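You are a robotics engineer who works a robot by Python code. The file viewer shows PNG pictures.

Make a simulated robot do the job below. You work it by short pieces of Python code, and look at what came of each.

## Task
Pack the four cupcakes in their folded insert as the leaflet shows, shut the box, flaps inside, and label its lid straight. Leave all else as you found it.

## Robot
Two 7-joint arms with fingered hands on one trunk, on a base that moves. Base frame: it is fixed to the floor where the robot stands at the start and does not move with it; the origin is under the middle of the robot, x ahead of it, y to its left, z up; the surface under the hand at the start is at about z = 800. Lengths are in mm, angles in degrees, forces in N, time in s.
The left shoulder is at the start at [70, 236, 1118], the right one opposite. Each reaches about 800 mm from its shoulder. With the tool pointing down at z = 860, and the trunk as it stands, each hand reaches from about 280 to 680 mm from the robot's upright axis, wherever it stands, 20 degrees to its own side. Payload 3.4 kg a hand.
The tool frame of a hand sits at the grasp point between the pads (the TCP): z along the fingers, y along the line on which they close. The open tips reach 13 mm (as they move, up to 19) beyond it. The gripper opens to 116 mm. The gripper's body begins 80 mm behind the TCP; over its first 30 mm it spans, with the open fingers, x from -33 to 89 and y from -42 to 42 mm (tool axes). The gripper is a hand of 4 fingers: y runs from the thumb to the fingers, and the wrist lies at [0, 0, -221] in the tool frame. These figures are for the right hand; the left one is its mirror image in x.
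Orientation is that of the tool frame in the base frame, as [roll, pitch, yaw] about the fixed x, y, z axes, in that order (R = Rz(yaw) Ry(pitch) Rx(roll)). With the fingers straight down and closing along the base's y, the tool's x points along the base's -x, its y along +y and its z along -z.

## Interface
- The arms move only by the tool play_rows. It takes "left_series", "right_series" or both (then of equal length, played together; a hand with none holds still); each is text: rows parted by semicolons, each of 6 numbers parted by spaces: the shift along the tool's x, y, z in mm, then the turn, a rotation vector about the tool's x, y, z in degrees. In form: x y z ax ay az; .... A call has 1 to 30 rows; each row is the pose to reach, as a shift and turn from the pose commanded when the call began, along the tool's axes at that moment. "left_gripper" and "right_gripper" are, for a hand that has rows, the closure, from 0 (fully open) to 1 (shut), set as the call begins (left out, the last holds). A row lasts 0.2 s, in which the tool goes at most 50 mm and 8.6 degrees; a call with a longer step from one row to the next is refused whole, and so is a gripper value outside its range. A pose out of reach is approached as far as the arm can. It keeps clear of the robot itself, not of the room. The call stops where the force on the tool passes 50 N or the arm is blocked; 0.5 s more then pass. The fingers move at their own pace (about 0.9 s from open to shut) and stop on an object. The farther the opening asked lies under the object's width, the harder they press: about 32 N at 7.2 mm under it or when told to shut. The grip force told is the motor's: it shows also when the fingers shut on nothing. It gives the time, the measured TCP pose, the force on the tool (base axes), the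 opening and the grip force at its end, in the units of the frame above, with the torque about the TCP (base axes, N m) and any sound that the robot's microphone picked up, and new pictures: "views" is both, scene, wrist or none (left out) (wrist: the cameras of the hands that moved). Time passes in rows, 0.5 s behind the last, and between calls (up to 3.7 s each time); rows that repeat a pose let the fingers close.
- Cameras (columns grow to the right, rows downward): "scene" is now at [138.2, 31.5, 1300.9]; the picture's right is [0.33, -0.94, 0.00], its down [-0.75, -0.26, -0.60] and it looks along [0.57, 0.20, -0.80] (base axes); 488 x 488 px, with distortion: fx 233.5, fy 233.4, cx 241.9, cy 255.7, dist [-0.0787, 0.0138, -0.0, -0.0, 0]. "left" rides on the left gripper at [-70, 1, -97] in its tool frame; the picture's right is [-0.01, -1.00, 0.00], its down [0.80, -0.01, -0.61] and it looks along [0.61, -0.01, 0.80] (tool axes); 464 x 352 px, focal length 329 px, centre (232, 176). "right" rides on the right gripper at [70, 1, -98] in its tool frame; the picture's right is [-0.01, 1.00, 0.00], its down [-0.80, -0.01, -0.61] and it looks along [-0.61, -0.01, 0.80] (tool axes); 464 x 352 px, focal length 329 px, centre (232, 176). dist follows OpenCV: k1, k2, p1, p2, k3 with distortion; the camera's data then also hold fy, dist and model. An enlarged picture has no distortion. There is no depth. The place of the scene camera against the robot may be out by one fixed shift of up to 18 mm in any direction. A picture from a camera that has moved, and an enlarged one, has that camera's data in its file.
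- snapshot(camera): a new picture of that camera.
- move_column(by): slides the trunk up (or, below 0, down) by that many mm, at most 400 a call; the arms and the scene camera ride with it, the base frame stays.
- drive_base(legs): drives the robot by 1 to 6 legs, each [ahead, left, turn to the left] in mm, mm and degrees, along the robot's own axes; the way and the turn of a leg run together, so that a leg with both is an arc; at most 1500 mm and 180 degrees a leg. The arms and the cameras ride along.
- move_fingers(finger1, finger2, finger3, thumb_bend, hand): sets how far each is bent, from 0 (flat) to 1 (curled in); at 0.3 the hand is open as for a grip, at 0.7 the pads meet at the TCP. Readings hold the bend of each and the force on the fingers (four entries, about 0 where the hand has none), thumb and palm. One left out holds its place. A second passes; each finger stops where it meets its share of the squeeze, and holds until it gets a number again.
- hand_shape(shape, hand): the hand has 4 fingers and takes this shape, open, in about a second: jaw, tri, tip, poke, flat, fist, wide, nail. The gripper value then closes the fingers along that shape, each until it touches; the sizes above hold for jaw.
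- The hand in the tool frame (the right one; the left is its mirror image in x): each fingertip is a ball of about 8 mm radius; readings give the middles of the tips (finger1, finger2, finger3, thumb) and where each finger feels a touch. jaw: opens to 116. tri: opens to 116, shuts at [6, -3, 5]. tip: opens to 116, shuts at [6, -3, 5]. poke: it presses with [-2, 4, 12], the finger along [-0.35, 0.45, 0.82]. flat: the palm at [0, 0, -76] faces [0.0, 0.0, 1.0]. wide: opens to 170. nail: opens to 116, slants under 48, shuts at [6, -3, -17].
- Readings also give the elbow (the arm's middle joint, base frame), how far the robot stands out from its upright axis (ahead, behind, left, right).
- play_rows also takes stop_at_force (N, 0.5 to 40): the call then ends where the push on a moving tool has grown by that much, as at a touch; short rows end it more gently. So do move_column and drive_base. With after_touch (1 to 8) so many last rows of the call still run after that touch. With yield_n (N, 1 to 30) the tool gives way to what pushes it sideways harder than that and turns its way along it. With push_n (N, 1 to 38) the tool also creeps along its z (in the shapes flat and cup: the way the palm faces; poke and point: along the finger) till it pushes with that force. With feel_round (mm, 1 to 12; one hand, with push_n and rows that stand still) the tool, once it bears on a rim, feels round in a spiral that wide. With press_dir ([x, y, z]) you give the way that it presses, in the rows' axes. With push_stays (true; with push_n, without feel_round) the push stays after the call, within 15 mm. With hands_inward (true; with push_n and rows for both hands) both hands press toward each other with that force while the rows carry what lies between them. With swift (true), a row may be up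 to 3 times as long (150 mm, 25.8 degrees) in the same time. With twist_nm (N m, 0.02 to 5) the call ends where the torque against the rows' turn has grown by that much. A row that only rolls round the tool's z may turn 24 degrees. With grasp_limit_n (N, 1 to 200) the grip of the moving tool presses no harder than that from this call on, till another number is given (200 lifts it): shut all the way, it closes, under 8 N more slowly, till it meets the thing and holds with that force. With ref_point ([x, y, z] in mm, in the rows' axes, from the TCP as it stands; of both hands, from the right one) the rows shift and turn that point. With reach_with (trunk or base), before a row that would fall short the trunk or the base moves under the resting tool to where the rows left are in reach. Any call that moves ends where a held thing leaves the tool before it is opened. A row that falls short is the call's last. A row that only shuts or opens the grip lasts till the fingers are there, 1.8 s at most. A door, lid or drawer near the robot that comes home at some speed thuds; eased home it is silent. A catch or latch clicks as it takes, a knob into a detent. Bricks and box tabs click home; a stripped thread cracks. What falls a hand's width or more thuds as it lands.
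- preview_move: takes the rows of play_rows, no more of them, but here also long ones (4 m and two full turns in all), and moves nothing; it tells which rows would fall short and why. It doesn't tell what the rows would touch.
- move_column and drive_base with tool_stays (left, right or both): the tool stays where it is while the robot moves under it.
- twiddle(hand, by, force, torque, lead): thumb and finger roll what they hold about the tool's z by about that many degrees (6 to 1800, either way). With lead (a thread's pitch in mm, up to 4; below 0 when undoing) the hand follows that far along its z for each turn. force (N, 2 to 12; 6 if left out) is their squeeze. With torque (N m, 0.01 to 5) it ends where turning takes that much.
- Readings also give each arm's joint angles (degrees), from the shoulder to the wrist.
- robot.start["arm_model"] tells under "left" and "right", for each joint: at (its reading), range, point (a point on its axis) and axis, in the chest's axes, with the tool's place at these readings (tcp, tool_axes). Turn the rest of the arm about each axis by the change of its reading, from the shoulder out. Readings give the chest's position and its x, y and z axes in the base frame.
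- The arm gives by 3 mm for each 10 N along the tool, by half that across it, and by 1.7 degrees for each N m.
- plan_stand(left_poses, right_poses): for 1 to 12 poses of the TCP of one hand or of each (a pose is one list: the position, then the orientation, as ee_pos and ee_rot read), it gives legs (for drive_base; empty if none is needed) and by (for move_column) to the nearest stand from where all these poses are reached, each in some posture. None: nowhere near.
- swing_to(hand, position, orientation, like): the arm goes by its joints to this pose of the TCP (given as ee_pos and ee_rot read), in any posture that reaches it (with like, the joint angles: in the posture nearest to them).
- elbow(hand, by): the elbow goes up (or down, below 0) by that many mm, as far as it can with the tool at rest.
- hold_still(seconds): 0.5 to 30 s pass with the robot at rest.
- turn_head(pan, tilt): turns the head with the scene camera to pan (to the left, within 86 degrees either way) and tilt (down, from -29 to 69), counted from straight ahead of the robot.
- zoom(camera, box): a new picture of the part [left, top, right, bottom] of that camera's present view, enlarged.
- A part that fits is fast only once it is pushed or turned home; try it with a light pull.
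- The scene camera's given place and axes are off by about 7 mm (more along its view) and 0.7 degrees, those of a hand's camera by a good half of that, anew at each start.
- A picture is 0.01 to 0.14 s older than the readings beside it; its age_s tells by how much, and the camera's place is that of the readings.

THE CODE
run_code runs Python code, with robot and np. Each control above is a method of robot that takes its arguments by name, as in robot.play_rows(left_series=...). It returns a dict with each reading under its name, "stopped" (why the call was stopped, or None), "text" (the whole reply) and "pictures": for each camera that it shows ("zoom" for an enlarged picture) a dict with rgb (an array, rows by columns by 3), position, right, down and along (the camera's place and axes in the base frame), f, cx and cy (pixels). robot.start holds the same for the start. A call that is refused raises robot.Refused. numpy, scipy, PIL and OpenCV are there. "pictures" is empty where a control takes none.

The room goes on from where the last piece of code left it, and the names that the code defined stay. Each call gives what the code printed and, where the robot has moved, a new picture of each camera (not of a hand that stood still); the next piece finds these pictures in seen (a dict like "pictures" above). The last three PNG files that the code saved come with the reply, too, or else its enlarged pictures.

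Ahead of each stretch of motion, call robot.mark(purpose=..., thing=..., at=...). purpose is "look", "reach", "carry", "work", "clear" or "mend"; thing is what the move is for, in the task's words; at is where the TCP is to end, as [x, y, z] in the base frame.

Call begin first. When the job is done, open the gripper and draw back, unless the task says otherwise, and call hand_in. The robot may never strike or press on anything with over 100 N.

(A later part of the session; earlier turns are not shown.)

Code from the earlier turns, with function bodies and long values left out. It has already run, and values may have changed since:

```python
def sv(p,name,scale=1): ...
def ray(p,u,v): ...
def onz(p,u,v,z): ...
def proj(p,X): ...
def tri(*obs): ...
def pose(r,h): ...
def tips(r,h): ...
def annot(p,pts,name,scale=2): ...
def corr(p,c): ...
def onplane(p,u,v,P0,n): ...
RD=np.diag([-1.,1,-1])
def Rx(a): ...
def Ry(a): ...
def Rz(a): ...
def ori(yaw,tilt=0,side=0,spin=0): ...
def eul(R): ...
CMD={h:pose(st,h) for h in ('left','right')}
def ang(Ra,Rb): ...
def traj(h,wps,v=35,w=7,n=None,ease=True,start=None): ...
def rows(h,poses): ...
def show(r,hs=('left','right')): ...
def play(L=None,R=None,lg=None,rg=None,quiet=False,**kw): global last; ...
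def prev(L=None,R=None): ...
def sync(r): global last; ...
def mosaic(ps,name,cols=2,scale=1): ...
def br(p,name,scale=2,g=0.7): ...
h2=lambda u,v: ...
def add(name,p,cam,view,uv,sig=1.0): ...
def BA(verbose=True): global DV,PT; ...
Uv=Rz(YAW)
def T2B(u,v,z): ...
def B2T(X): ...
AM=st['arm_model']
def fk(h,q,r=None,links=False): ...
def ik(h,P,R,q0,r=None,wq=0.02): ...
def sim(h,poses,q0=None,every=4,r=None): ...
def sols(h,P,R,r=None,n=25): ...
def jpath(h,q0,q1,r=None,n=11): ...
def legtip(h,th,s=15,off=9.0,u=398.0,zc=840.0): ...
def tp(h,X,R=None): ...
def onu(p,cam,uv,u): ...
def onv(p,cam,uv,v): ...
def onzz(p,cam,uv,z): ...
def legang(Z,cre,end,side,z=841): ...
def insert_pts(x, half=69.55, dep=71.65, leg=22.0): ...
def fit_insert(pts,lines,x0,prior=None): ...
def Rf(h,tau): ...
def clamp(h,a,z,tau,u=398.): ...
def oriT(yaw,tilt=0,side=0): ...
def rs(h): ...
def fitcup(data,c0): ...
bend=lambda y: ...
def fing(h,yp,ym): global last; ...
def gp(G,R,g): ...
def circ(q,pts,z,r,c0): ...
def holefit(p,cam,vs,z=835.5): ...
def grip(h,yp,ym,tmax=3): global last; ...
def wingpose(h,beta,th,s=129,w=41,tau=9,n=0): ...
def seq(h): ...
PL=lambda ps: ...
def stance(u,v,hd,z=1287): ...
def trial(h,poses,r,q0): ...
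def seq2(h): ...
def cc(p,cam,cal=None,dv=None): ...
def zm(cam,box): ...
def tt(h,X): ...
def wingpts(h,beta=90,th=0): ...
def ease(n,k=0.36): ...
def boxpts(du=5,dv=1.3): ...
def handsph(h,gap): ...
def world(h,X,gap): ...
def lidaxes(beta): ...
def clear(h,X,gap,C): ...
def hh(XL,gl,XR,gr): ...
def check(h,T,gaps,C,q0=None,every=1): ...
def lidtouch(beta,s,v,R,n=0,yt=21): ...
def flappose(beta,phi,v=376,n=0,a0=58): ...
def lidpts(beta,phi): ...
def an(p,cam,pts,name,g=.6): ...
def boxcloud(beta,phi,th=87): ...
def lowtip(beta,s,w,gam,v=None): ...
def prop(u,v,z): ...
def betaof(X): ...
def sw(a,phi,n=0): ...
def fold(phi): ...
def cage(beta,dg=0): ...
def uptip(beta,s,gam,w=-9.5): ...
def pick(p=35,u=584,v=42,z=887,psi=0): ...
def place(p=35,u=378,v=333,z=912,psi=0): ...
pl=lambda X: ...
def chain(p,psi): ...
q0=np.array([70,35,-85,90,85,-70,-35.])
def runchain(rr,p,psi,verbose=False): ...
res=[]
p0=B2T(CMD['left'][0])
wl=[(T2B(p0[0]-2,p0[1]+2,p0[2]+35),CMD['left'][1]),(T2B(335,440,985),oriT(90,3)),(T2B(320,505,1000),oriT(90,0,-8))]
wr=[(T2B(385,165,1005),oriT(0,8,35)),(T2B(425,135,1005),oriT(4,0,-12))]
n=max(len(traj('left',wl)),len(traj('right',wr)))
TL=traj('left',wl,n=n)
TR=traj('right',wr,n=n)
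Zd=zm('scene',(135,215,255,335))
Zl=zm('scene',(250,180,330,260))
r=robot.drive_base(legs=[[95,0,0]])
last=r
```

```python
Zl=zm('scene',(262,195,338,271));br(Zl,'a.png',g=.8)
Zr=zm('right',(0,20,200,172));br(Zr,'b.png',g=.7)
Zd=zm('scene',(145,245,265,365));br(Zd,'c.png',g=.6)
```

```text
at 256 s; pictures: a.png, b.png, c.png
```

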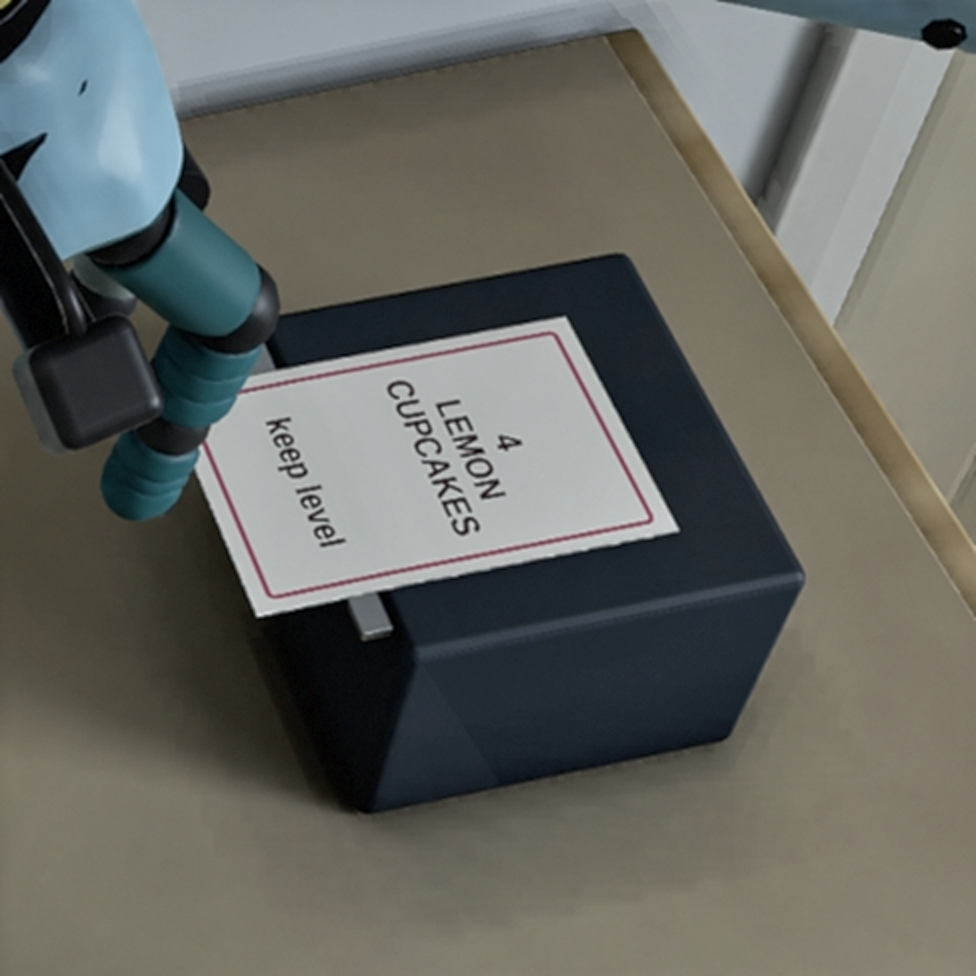

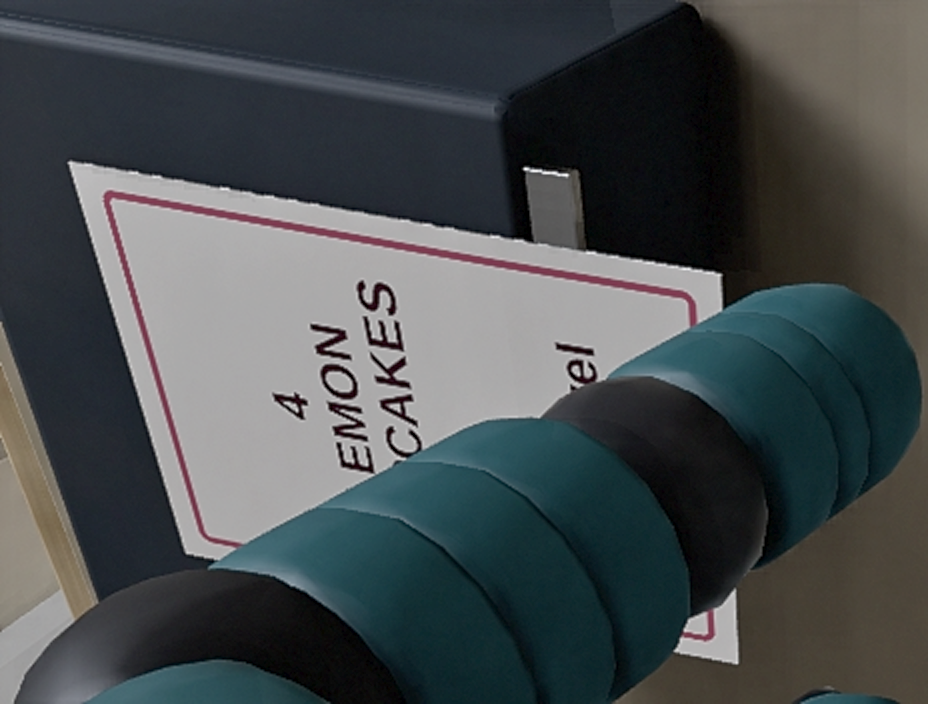

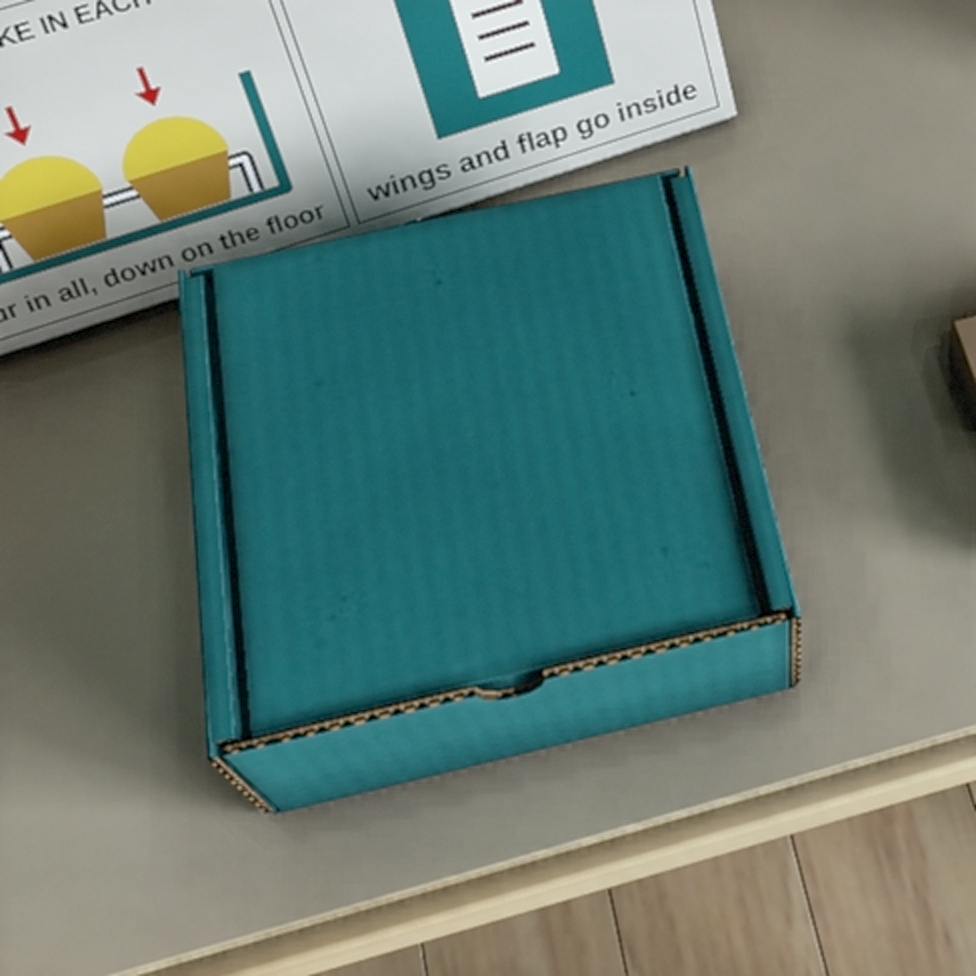

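```python
S={'FR':(566,316),'NR':(680,531),'NL':(258,617),'bar':(362,637),'bar2':(392,630)};Rr_={'FR':(186,553),'NR':(68,162),'NL':(722,272),'FL':(739,665),'bar':(572,172),'bar2':(526,168)}
for k in S: print(k,'S',onzz(Zl,'S',S[k],886.7),'R',onzz(Zr,'R',Rr_[k],886.7))
print('FL R',onzz(Zr,'R',Rr_['FL'],886.7))
def tri2(a,b):
    A=np.zeros((3,3));B=np.zeros(3);Ls=[]
    for p,cam,uv in(a,b):
        q=cc(p,cam);o=np.array(q['position']);d=onz(q,*h2(*uv),800.)-o;d/=np.linalg.norm(d);M=np.eye(3)-np.outer(d,d);A+=M;B+=M@o;Ls.append((o,M))
    X=np.linalg.solve(A,B);return B2T(X),round(float(np.linalg.norm(Ls[0][1]@(X-Ls[0][0]))),1)
for k in S: print(k,tri2((Zl,'S',S[k]),(Zr,'R',Rr_[k])))
Q={}
for nm,uv,z in [('BLt',(179,272),889.8),('BRt',(690,167),889.8),('FRt',(799,617),889.8),('FLt',(208,758),889.8),('FRb',(798,685),811.4),('FLb',(270,812),811.4),('lidBL',(214,271),889.8),('lidBR',(663,176),889.8),('lidFL',(251,735),887),('lidFR',(759,614),887)]: Q[nm]=onzz(Zd,'S',uv,z);print(nm,Q[nm])
yaw=lambda a,b:np.degrees(np.arctan2((b-a)[1],(b-a)[0]))
print('box yaw',yaw(Q['FLt'],Q['BLt']),yaw(Q['FRt'],Q['BRt']),yaw(Q['FRt'],Q['FLt'])-90,yaw(Q['BRt'],Q['BLt'])-90,'centre',(Q['BLt']+Q['BRt']+Q['FLt']+Q['FRt'])/4)
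print('label yaw S',yaw(onzz(Zl,'S',S['NR'],886.7),onzz(Zl,'S',S['NL'],886.7))-90,'R',yaw(onzz(Zr,'R',Rr_['NR'],886.7),onzz(Zr,'R',Rr_['NL'],886.7))-90,yaw(onzz(Zr,'R',Rr_['NL'],886.7),onzz(Zr,'R',Rr_['FL'],886.7)))
```

```text
FR S [622.1 -61.4 886.7] R [618.5 -63.1 886.7]
NR S [546.  -58.7 886.7] R [543.1 -59.9 886.7]
NL S [549.2  55.  886.7] R [546.2  53.5 886.7]
bar S [536.4  32.2 886.7] R [533.6  30.3 886.7]
bar2 S [536.4  24.2 886.7] R [533.9  22.7 886.7]
FL R [622.   50.3 886.7]
FR (array([613.7, -55.7, 895.1]), 1.3)
NR (array([541. , -54.3, 893.2]), 0.6)
NL (array([540.2,  60.1, 900.4]), 0.4)
bar (array([529.3,  36.9, 897.9]), 0.3)
bar2 (array([530.4,  28.4, 896.1]), 0.1)
BLt [515.7 423.4 889.8]
BRt [509.4 236.7 889.8]
FRt [336.5 242.8 889.8]
FLt [342.8 429.4 889.8]
FRb [337.3 243.  811.4]
FLb [344.1 428.9 811.4]
lidBL [512.7 411.2 889.8]
lidBR [508.3 247.2 889.8]
lidFL [347.1 416.5 887. ]
lidFR [341.7 254.7 887. ]
box yaw -1.9997414194289826 -2.0326890935233286 -1.931074121312193 -1.9242466947712131 centre [426.1 333.1 889.8]
label yaw S -1.5857941006736809 R -1.5264526415209616 -2.395921152809068
at 256 s; pictures: none, as the robot has not moved
```

```python
PSI=-1.6
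def grasp(P,R): return (P-R@np.array([0,0,4.5]),R)    # P = midpoint between the tips
def pk(u,v,z,p=35,psi=PSI): return grasp(T2B(u,v,z),Uv@Rz(psi)@Rx(-(90-p))@RD)
pre=pk(585,72,889)
wr=[pk(565,112,945,56),pre]
TR=traj('right',wr,v=28,w=6.5);print(len(TR));prev(R=TR)
q=sim('right',TR,every=20)
fut=[pk(584,38,886.5),pk(584,55,960),pk(500,170,985,48,35),pk(400,310,975,42,80),pk(378,333,915,35,88)]
T=traj('right',fut,start=pre,v=60,w=15,ease=False)
nrm=np.array([-.866,-.089,.5]);nrm/=np.linalg.norm(nrm)
for X in TR[::3]+T:
    q,e=ik('right',X[0],X[1],q);W=B2T(fk('right',q,None,links=True)[2][5]);print(B2T(X[0]),q.round(0),round(e),'wrist-leaflet %.0f'%((W-[575,203,811])@nrm))
```

```text
9
right hand would fall short: row 8, 9 (row 8: the arm is stretched; short by 5.0 mm and 1.0 degrees; the last pose is in reach with the trunk moved by -50.0 mm; with reach_with the robot looks for a place from which the rows are in reach)
right fingertips at the last pose, as now bent (base frame): [[563.0, -99.0, 871.0], [598.0, -112.0, 871.0], [589.0, -138.0, 911.0], [554.0, -125.0, 911.0]]
0 [543.7 -41.2 997.2] [  75.    29.5  -83.3   86.3   68.4 -100.8  -37.8] err 0.0 elbow [ 304.6 -149.3 1226.5] wrist [ 561.9   13.4 1210.9]
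8 [ 578.5 -115.9  891.6] [  63.2  -12.8 -104.5   11.4   45.9  -92.   -51.5] err 11.4 elbow [ 353.3   42.5 1165. ] wrist [ 624.9   53.5 1026.9]
[528.2 135.2 997.2] [  73.   29.  -80.   86.   66. -102.  -39.] 0 wrist-leaflet 241
[559.7 120.4 959.5] [  73.   16.  -89.   65.   58. -104.  -40.] 0 wrist-leaflet 178
[579.   90.6 912. ] [ 68.  -5. -99.  28.  49. -98. -48.] 0 wrist-leaflet 112
[584.1  41.9 889.1] [  63.  -10. -103.   11.   44.  -91.  -53.] 5 wrist-leaflet 97
[584.8  45.5 912.7] [  65.  -11. -103.   10.   44.  -94.  -55.] 0 wrist-leaflet 99
[585.   54.6 953.9] [  68.  -16. -102.    2.   45.  -96.  -60.] 7 wrist-leaflet 107
[580.2  66.3 968.2] [  69.  -18. -103.    2.   45.  -97.  -63.] 20 wrist-leaflet 112
[566.1  86.2 976.3] [  69.  -20. -103.    2.   46.  -98.  -67.] 39 wrist-leaflet 119
[546.1 111.9 982.4] [  69.  -23.  -91.    3.   35. -100.  -71.] 60 wrist-leaflet 128
[523.6 139.9 986.5] [  68.  -23.  -91.   11.   35. -106.  -71.] 80 wrist-leaflet 140
[502.5 166.8 988.3] [  68.   20.  -91.   98.   37. -115.  -49.] 0 wrist-leaflet 294
[484.  192.  988.2] [  68.   19.  -93.  104.   35. -115.  -50.] 0 wrist-leaflet 324
[464.5 219.3 987.4] [  68.   16.  -97.  108.   33. -115.  -51.] 0 wrist-leaflet 353
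[444.8 247.1 986.1] [  69.   13. -100.  111.   30. -114.  -52.] 0 wrist-leaflet 380
[426.1 273.2 984. ] [  69.   10. -103.  113.   28. -113.  -53.] 0 wrist-leaflet 404
[409.2 295.6 981.2] [  69.    8. -107.  116.   25. -112.  -55.] 0 wrist-leaflet 425
[395.2 312.3 977.2] [  70.    6. -110.  118.   22. -110.  -57.] 0 wrist-leaflet 440
[383.8 324.4 954.2] [  68.    2. -116.  115.   17. -109.  -55.] 0 wrist-leaflet 441
[374.3 333.1 917.6] [  65.   -1. -124.  109.   10. -106.  -52.] 0 wrist-leaflet 434
at 256 s; pictures: scene
```

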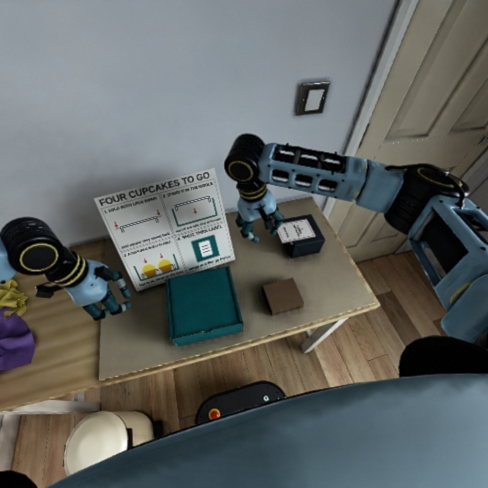

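```python
for dz in(-40,-80):
  for psi,p in((0,36),(3.5,36),(6,37)):
    rr=dict(last);rr['chest position']=list(np.array(last['chest position'])+[0,0,dz])
    st0=(CMD['right'][0]+[0,0,dz],CMD['right'][1])
    W=[pk(580,68,888,p,psi),pk(580,38,886.5,p,psi),pk(578,48,950,p+4,psi),pk(500,160,975,55,35),pk(400,310,965,45,82),pk(378,333,915,37,90+psi)]
    T=traj('right',W,start=st0,v=50,w=12,ease=False);q=np.array(last['right_joint angles']);Qs=[]
    for X in T: q,e=ik('right',X[0],X[1],q,rr);Qs.append(np.r_[q,e])
    Qs=np.array(Qs);print(dz,psi,p,'min',Qs.min(0).round(0),'max',Qs.max(0).round(0))
```

```text
-40 0 36 min [  70.   -4. -124.   35.   24. -109.  -51.    0.] max [  84.   25.  -87.  122.   65. -101.  -38.    0.]
-40 3.5 36 min [  71.   -2. -125.   44.   22. -109.  -51.    0.] max [  84.   25.  -87.  122.   65. -101.  -38.    0.]
-40 6 37 min [  72.   -2. -126.   48.   21. -108.  -52.    0.] max [  84.   25.  -87.  123.   65. -100.  -39.    0.]
-80 0 36 min [  75.   -3. -119.   46.   29. -113.  -53.    0.] max [  88.   26.  -86.  125.   66. -103.  -38.    0.]
-80 3.5 36 min [  76.   -1. -121.   53.   27. -113.  -53.    0.] max [  88.   26.  -86.  126.   66. -103.  -38.    0.]
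-80 6 37 min [  76.   -0. -121.   57.   26. -112.  -53.    0.] max [  88.   26.  -86.  127.   66. -102.  -39.    0.]
at 256 s; pictures: none, as the robot has not moved
```

```python
PSI=1.5;PP=36
robot.mark(purpose='reach',thing='the label',at=[float(x) for x in pk(582,38,886.5,PP,PSI)[0]])
r=robot.move_column(by=-45);last=r;sync(r);print(r['chest position'],B2T(CMD['right'][0]),B2T(CMD['left'][0]))
pre=pk(582,72,888,PP,PSI)
TR=traj('right',[pk(560,112,922,57,PSI+1),pre],v=26,w=6.5)
txt=robot.preview_move(right_series=rows('right',TR))['text'];print(txt[:300])
if txt.startswith('every row'):
    r=play(R=TR,views='both');print(B2T(pose(r,'right')[0]),B2T(CMD['right'][0]),r['chest position'],r['right_fingertips'])
    Zr2=zm('right',(20,0,340,243));br(Zr2,'a.png',g=.7)
    Zl2=zm('scene',(245,185,335,275));br(Zl2,'b.png',g=.8)
```

```text
[118.7, 280.9, 1243.7] [518.3 137.4 962. ] [414.2 505.8 955.5]
every row is in reach
right fingertips at the last pose, as now bent (base frame): [[560.0, -99.0, 868.0], [597.0, -111.0, 868.0], [588.0, -138.0, 907.0], [553.0, -127.0, 907.0]]
t 259.5 stopped: None
  right pos [575.8, -116.4, 889.5] rot [-126.1, -0.1, 162.6] F [0.1, 0.4, -0.1] M [-0.02, 0.03, 0.03] gap 32.9 grip 0.0 ff [0.1, 0.1, 0.0, 0.0, 0.0, 0.0] 
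    q [70.4, -0.7, -104.0, 36.3, 48.4, -102.7, -47.3] elbow [357.7, -16.9, 1142.9]
  * right joints allow a turn about the tool's z of [230.0, -120.0]
[582.7  74.4 889.5] [581.9  75.6 890.6] [118.9, 280.0, 1243.2] [[19.2, 23.8, 4.8], [-19.3, 24.1, 4.1], [-18.6, -23.5, 4.1], [17.9, -23.1, 4.1]]
at 260 s; pictures: scene, right, left, a.png, b.png
```

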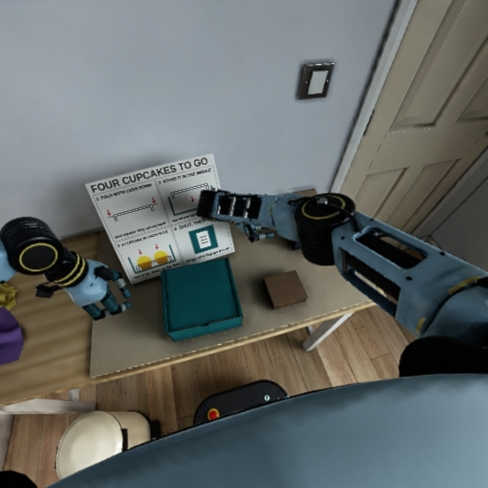

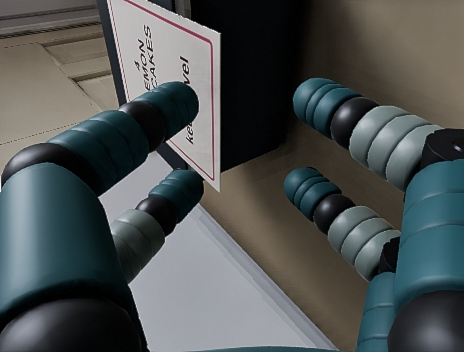

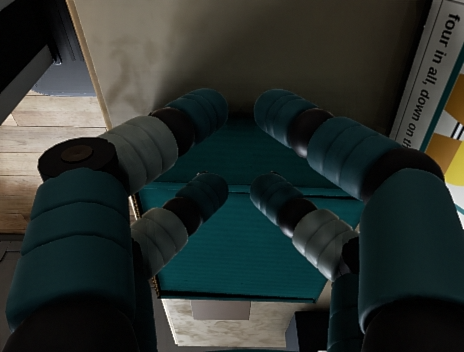

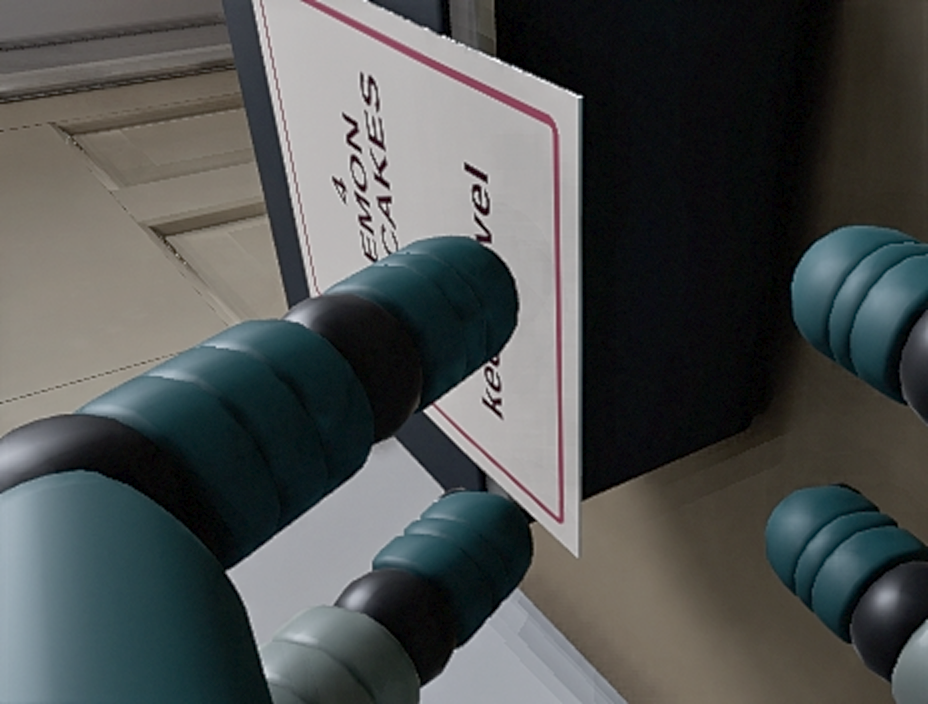

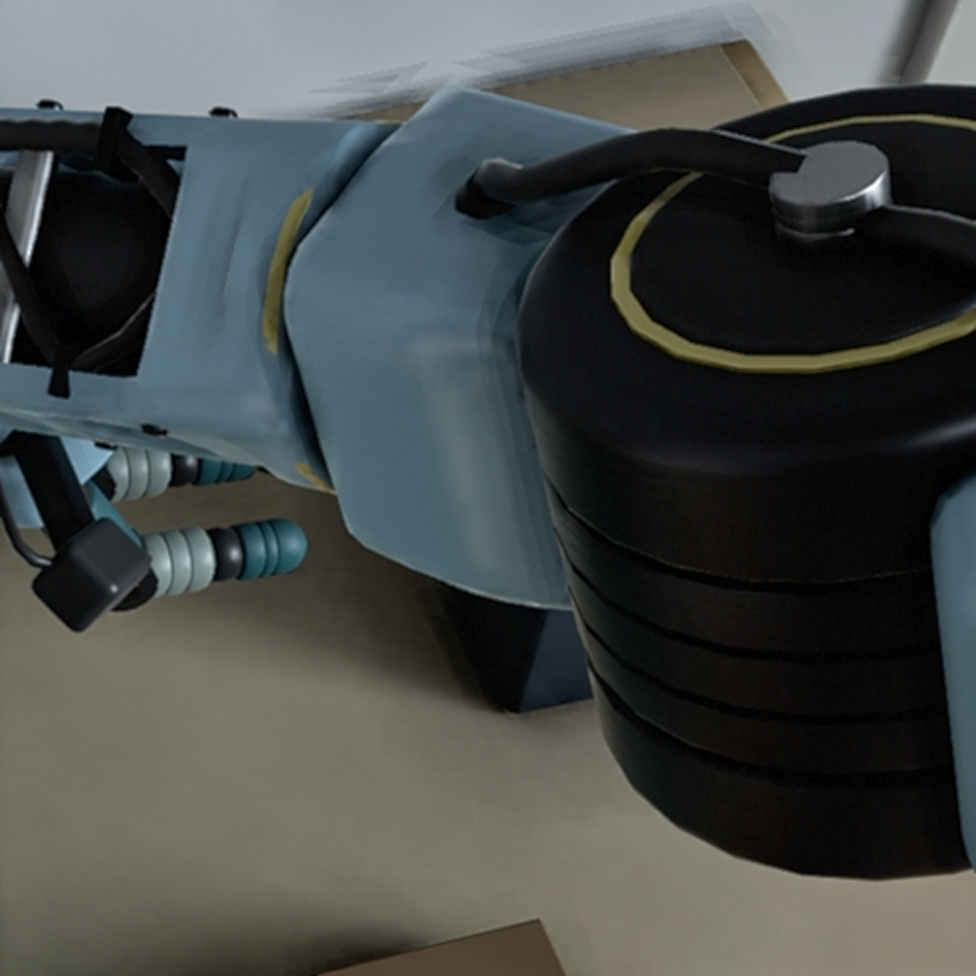

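```python
print('NL',tri2((Zr2,'R',(582,96)),(Zr,'R',Rr_['NL'])),tri2((Zr2,'R',(582,96)),(Zl,'S',S['NL'])),onzz(Zr2,'R',(582,96),886.7))
print('FL',tri2((Zr2,'R',(579,557)),(Zr,'R',Rr_['FL'])),onzz(Zr2,'R',(579,557),886.7))
X=pose(last,'right')
an(Zr2,'R',[X[0]+X[1]@np.array(t) for t in last['right_fingertips']],'a.png',g=.7)
```

```text
NL (array([547. ,  52.3, 883.9]), 0.3) (array([546.8,  55.9, 887.4]), 1.7) [545.3  56.6 886.7]
FL (array([623.6,  48.4, 883.4]), 0.9) [617.2  53.3 886.7]
at 260 s; pictures: a.png
```

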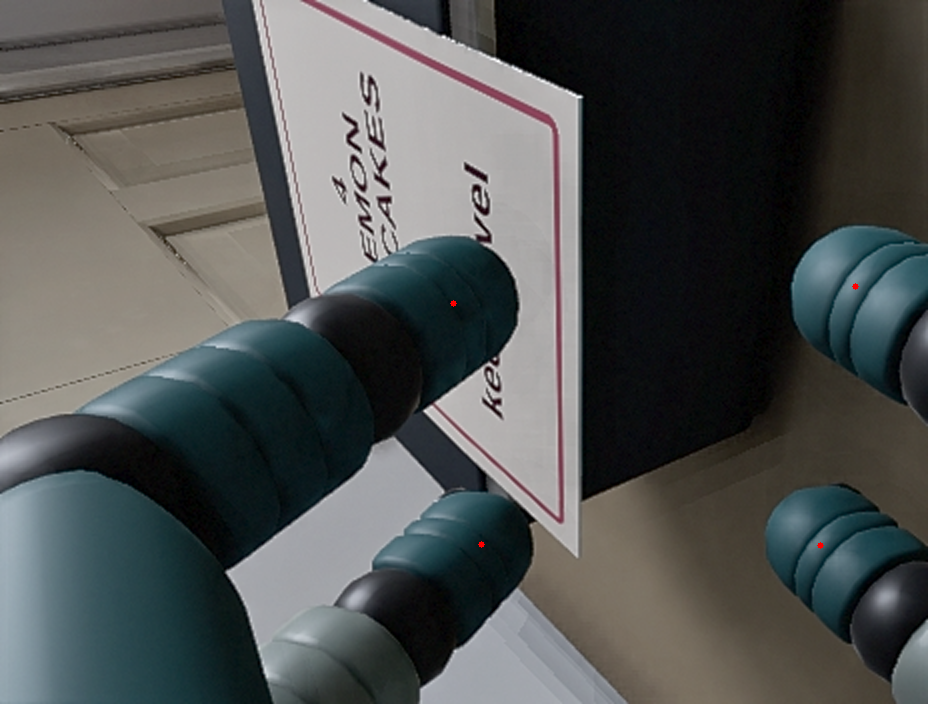

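```python
sync(last)
PSI=0.3
G=pk(584.5,36.3,883.8,PP,PSI)
TR=traj('right',[pk(584.3,55,884.5,PP,PSI),G],v=10,w=5);print(len(TR))
r=play(R=TR,rg=0.8,quiet=True)
X=pose(r,'right');print(B2T(X[0]),B2T(G[0]),r['right_contact_force'],r['right_finger forces'],r['stopped'])
r=play(R=[G]*2,rg=1,grasp_limit_n=10,views='wrist')
print(r['right_fingertips'])
br(r['pictures']['right'],'a.png',g=.7)
```

```text
5
[584.4  39.8 889.1] [584.5  39.9 886.4] [-0.9, 0.4, -0.2] [0.0, 0.0, 0.0, 0.0, 0.0, 0.0] None
t 262.8 stopped: None
  right pos [565.7, -150.0, 888.5] rot [-125.7, 0.1, 161.9] F [-0.4, -2.1, 4.2] M [-0.12, 0.07, -0.01] gap 0.8 grip 10.2 ff [7.0, 7.2, 7.8, 0.0, 10.9, 0.1] 
    q [70.7, 5.2, -103.8, 41.0, 47.5, -102.1, -47.0] elbow [349.2, -43.6, 1144.6]
  * left_mean force [0.07, 0.12, -0.2]
  * right_mean force [0.16, -0.23, 1.55]
  * right_touch [[18.5, 2.0, 1.5], [-18.8, 2.8, 0.4], [-19.2, -2.2, 7.7], [17.2, -1.6, 6.6]]
  * right joints allow a turn about the tool's z of [230.0, -130.0]
[[18.9, 7.5, 4.5], [-18.4, 6.8, 4.6], [-18.9, -7.2, 3.5], [18.7, -6.5, 4.0]]
at 263 s; pictures: scene, right, a.png
```

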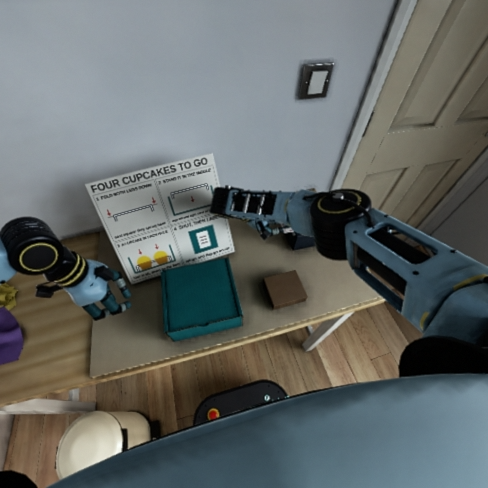

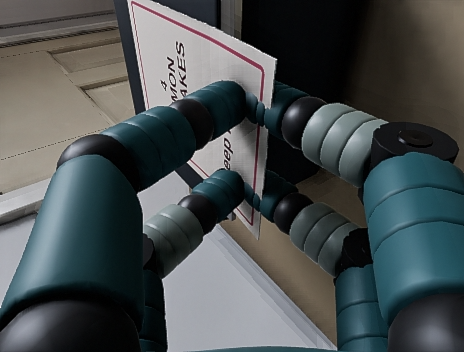

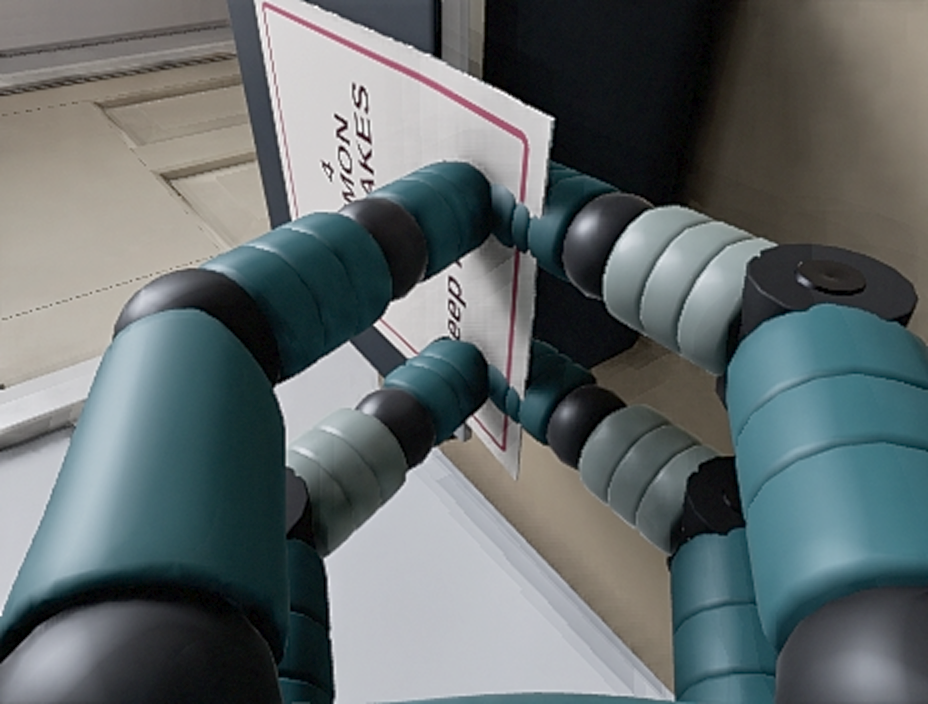

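```python
CMD['right']=pose(r,'right')
TR=traj('right',[pk(584,44,894,PP,PSI),pk(582,56,925,PP,PSI+1),pk(574,66,958,PP+1,PSI+4)],v=12,w=5);print(len(TR))
robot.mark(purpose='carry',thing='the label',at=[float(x) for x in pk(380,333,915,37,88)[0]])
r=play(R=TR,stop_at_force=12,views='both')
print(r['right_fingertips'],B2T(pose(r,'right')[0]))
br(r['pictures']['right'],'a.png',g=.7)
Zs=zm('scene',(225,165,345,285));br(Zs,'b.png',g=.8)
```

```text
9
t 266.5 stopped: None
  right pos [564.7, -116.7, 958.2] rot [-127.0, 0.2, 165.3] F [0.0, -0.5, -0.3] M [0.0, 0.03, 0.01] gap 0.0 grip 10.2 ff [8.0, 7.7, 7.6, 0.1, 7.9, 0.1] 
    q [79.3, 12.1, -102.1, 62.6, 51.6, -112.5, -43.5] elbow [348.5, -76.7, 1186.9]
  * right_touch [[18.5, 0.5, 2.7], [-17.8, -0.6, 2.7], [-19.4, -0.4, 4.5], [18.4, 0.3, 3.8]]
  * right joints allow a turn about the tool's z of [220.0, -130.0]
[[18.8, 6.2, 4.1], [-19.3, 5.7, 4.3], [-19.5, -5.3, 4.7], [17.9, -5.1, 4.0]] [572.3  70.5 958.2]
at 267 s; pictures: scene, right, a.png, b.png
```

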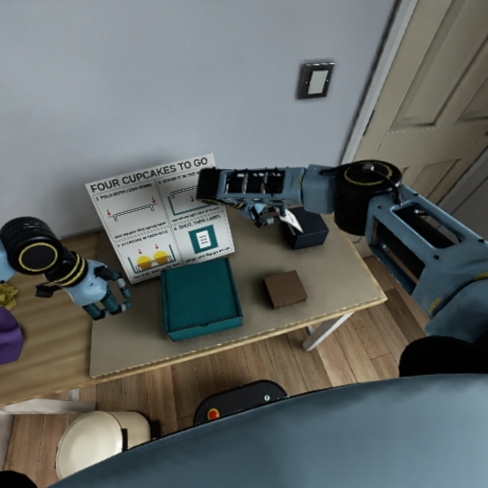

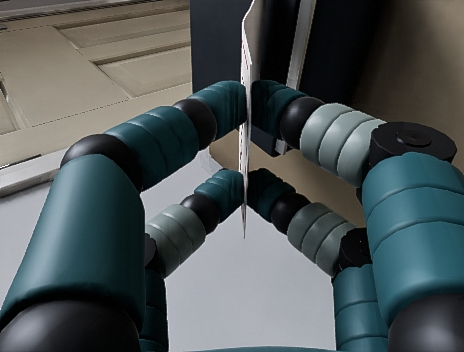

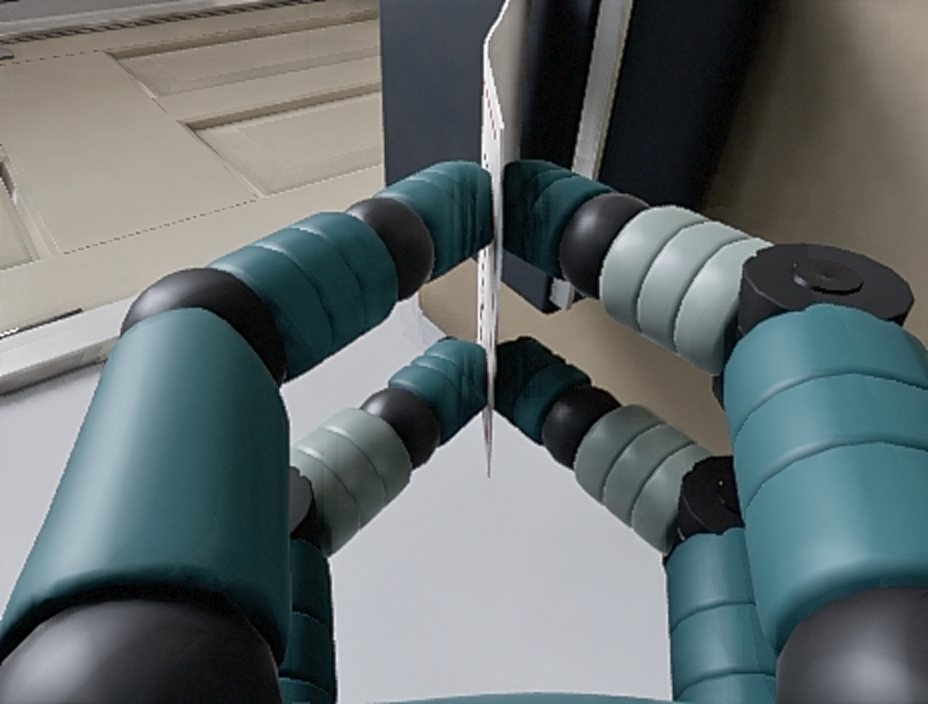

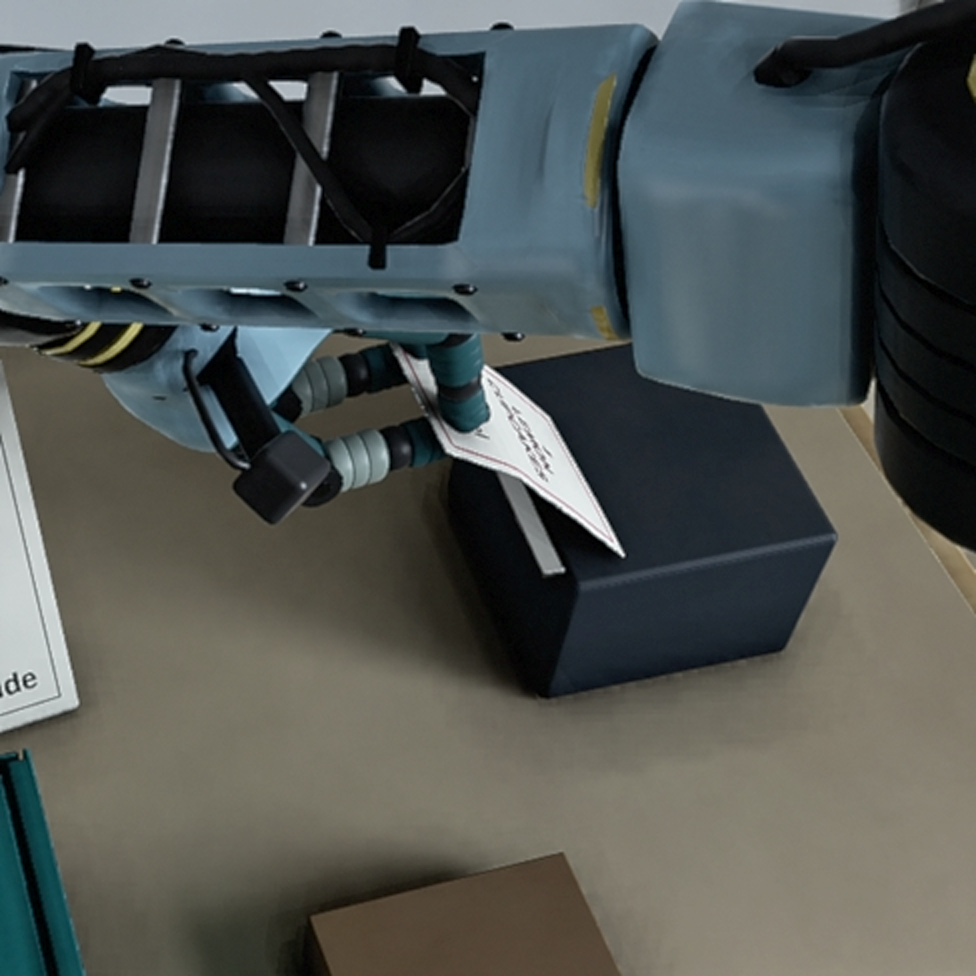

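```python
sync(r);PR5=r['pictures']['right'];X5=pose(r,'right')
def intool(Pt,X): return X[1].T@(Uv@Pt-X[0])
for nm,a,b in[('grip near',(450,456),(503,127)),('kink near',(520,477),(487,42)),('grip far',(393,347),(489,476))]:
    P,e=tri2((Zs,'S',a),(PR5,'R',b));print(nm,P,e,intool(P,X5))
# far corners: on the planes x=const of the tool
for nm,uv,x in[('end near',(624,555),38),('end far',(553,420),-38),('kink near',(520,477),38),('grip near',(450,456),38),('grip far',(393,347),-38)]:
    P=onplane(cc(Zs,'S'),*h2(*uv),X5[0]+X5[1]@np.array([x,0,0])+Uv@np.array([3,1.5,0]),X5[1][:,0]);P=B2T(P)-[3,1.5,0];print(nm,P,intool(P,X5))
Zr3=zm('right',(190,0,300,250));br(Zr3,'a.png',g=.7)
Zs2=zm('scene',(268,200,310,242));br(Zs2,'b.png',g=.9)
ll=robot.snapshot(camera='left')['pictures']['left'];Zl3=zm('left',(260,250,380,352));br(Zl3,'c.png',g=.6)
```

```text
grip near [535.3  81.3 966.6] 0.2 [ 36.1   1.3 -15.8]
kink near [535.1  53.  947.2] 0.8 [38.4 -0.3 18.4]
grip far [587.2  87.7 972. ] 4.2 [-16.1  -1.3 -21.1]
end near [539.9  -6.7 878.4] [ 38.   18.6 107.7]
end far [616.3 -10.1 874.3] [-38.   16.9 117.2]
kink near [535.7  49.3 943.7] [38.   0.2 23.5]
grip near [533.6  79.2 965.4] [ 38.    1.  -13.5]
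grip far [610.6  68.8 940.7] [-38.   11.4  14.1]
at 267 s; pictures: a.png, b.png, c.png
```

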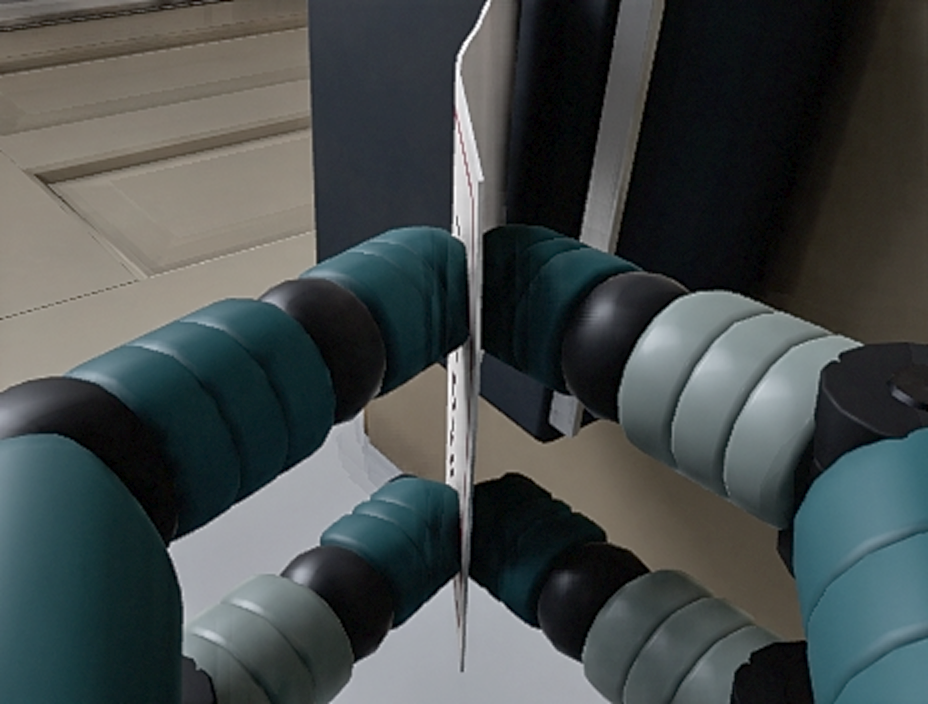

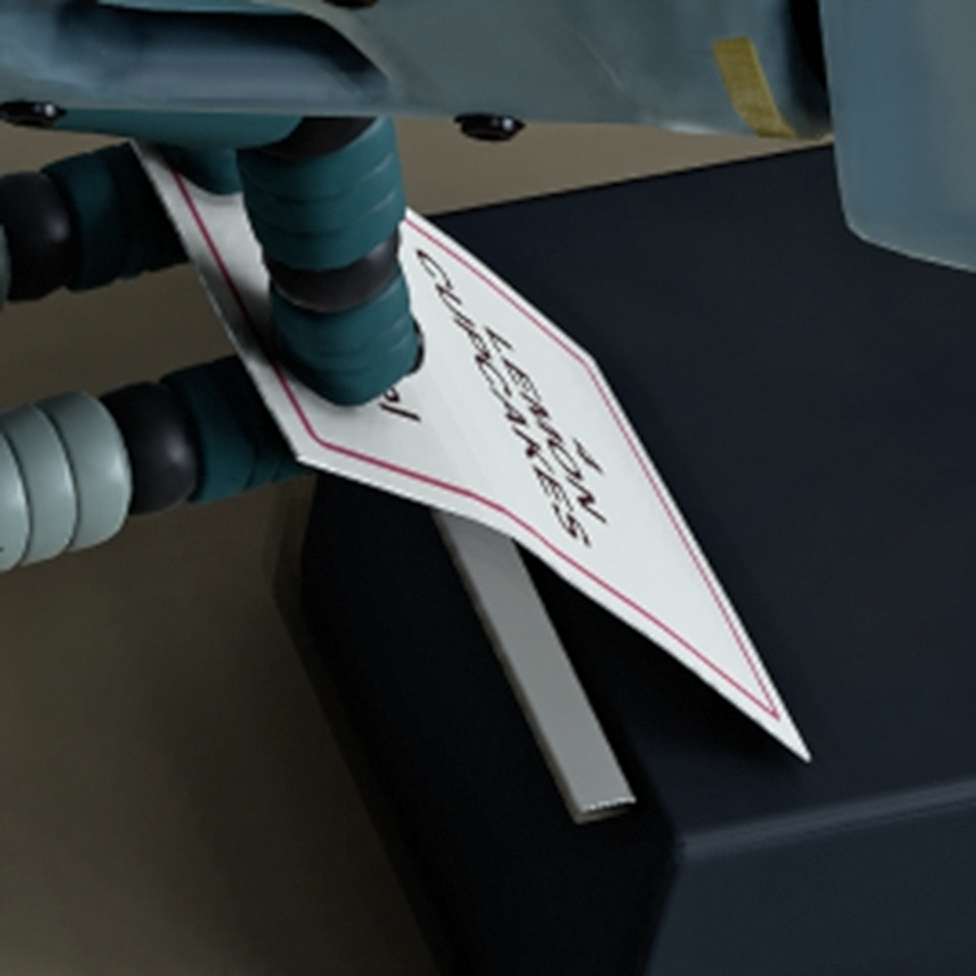

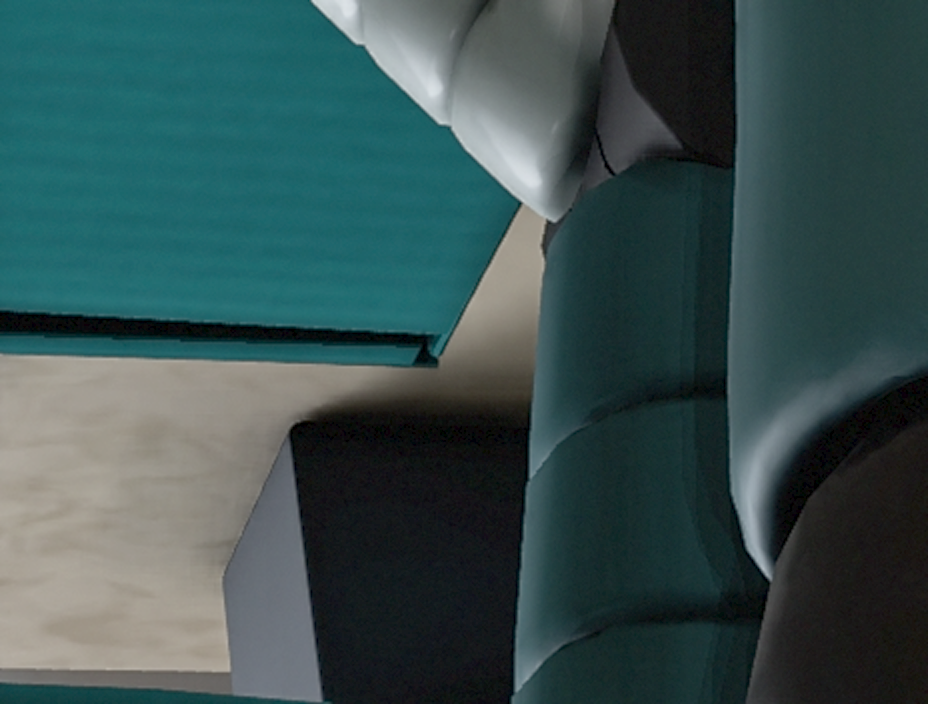

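```python
EPS=2.7   # label's long axis, turned toward the tool's +x
def lab(u,v,z,p,psi):
    R=Uv@Rz(psi)@Rx(-(90-p))@RD@Ry(-EPS);return grasp(T2B(u,v,z),R)
print(Uv.T@lab(0,0,0,46,88)[1]@np.array([np.sin(np.radians(EPS)),0,np.cos(np.radians(EPS))]))
wr=[pk(550,98,990,48,14),pk(490,200,1008,56,46),pk(438,305,1000,49,80),lab(427,331,988,46,88.05)]
TR=traj('right',wr,v=32,w=6.5);print(len(TR))
txt=robot.preview_move(right_series=rows('right',TR))['text'];print(txt[:300])
q=np.array(last['right_joint angles'])
for X in TR[::2]: q,e=ik('right',X[0],X[1],q);print(B2T(X[0]),q.round(0),round(e),round(hh(CMD['left'],8,X,0)))
```

```text
[ 0.7 -0.  -0.7]
18
every row is in reach
right fingertips at the last pose, as now bent (base frame): [[500.0, 160.0, 986.0], [513.0, 196.0, 987.0], [521.0, 193.0, 996.0], [508.0, 158.0, 993.0]]
[567.4  76.5 968. ] [  80.   15. -101.   68.   53. -113.  -44.] 0 201
[555.7  91.8 987.3] [  83.   20.  -98.   79.   55. -113.  -44.] 0 203
[539.3 115.9 998.6] [  84.   23.  -96.   90.   56. -112.  -46.] 0 195
[ 516.   153.3 1007.4] [  85.   24.  -95.  100.   57. -111.  -48.] 0 175
[ 490.4  197.7 1011.7] [  85.   23.  -94.  108.   57. -108.  -52.] 0 163
[ 467.5  240.2 1010.6] [  86.   19.  -96.  114.   54. -106.  -55.] 0 145
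[ 448.6  277.3 1007.4] [  87.   15.  -99.  118.   49. -104.  -58.] 0 115
[ 435.6  304.5 1003.6] [  87.   12. -102.  120.   46. -101.  -61.] 0 99
[427.2 323.2 995.9] [  87.   11. -105.  122.   41.  -97.  -62.] 0 96
at 267 s; pictures: scene
```

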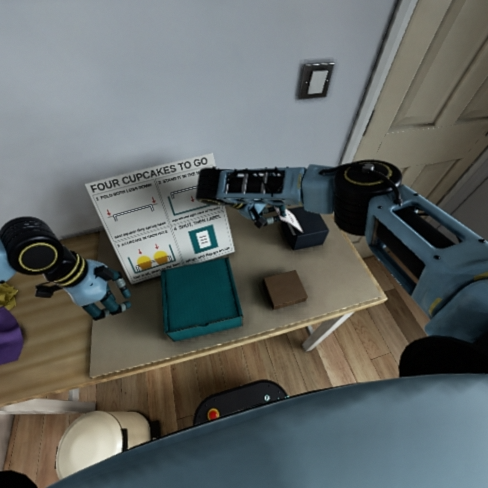

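```python
r=play(R=TR,views='both');sync(r);X6=pose(r,'right')
print(r['right_fingertips'],B2T(X6[0]))
PR6=r['pictures']['right'];br(PR6,'a.png',g=.7)
Zs=zm('scene',(140,235,260,355));br(Zs,'b.png',g=.8)
PL6=robot.snapshot(camera='left')['pictures']['left'];br(PL6,'c.png',g=.6)
```

```text
t 271.5 stopped: None
  right pos [507.9, 176.2, 995.2] rot [-136.4, 2.1, -108.6] F [0.2, -0.4, -0.1] M [0.02, -0.02, -0.03] gap 0.0 grip 10.2 ff [8.5, 8.6, 8.7, 0.0, 8.1, 0.0] 
    q [97.3, 7.7, -112.1, 123.1, 44.8, -89.1, -55.8] elbow [359.1, -64.4, 1271.0]
  * right_touch [[19.5, 1.4, 4.1], [-18.5, 0.2, 2.5], [-18.7, -0.5, 2.5], [18.4, 0.3, 4.5]]
  * right joints allow a turn about the tool's z of [310.0, -140.0]
[[18.8, 6.2, 4.1], [-19.3, 5.7, 4.3], [-19.0, -6.6, 2.9], [17.9, -5.1, 4.0]] [424.6 329.7 995.2]
at 271 s; pictures: scene, right, a.png, b.png, c.png
```

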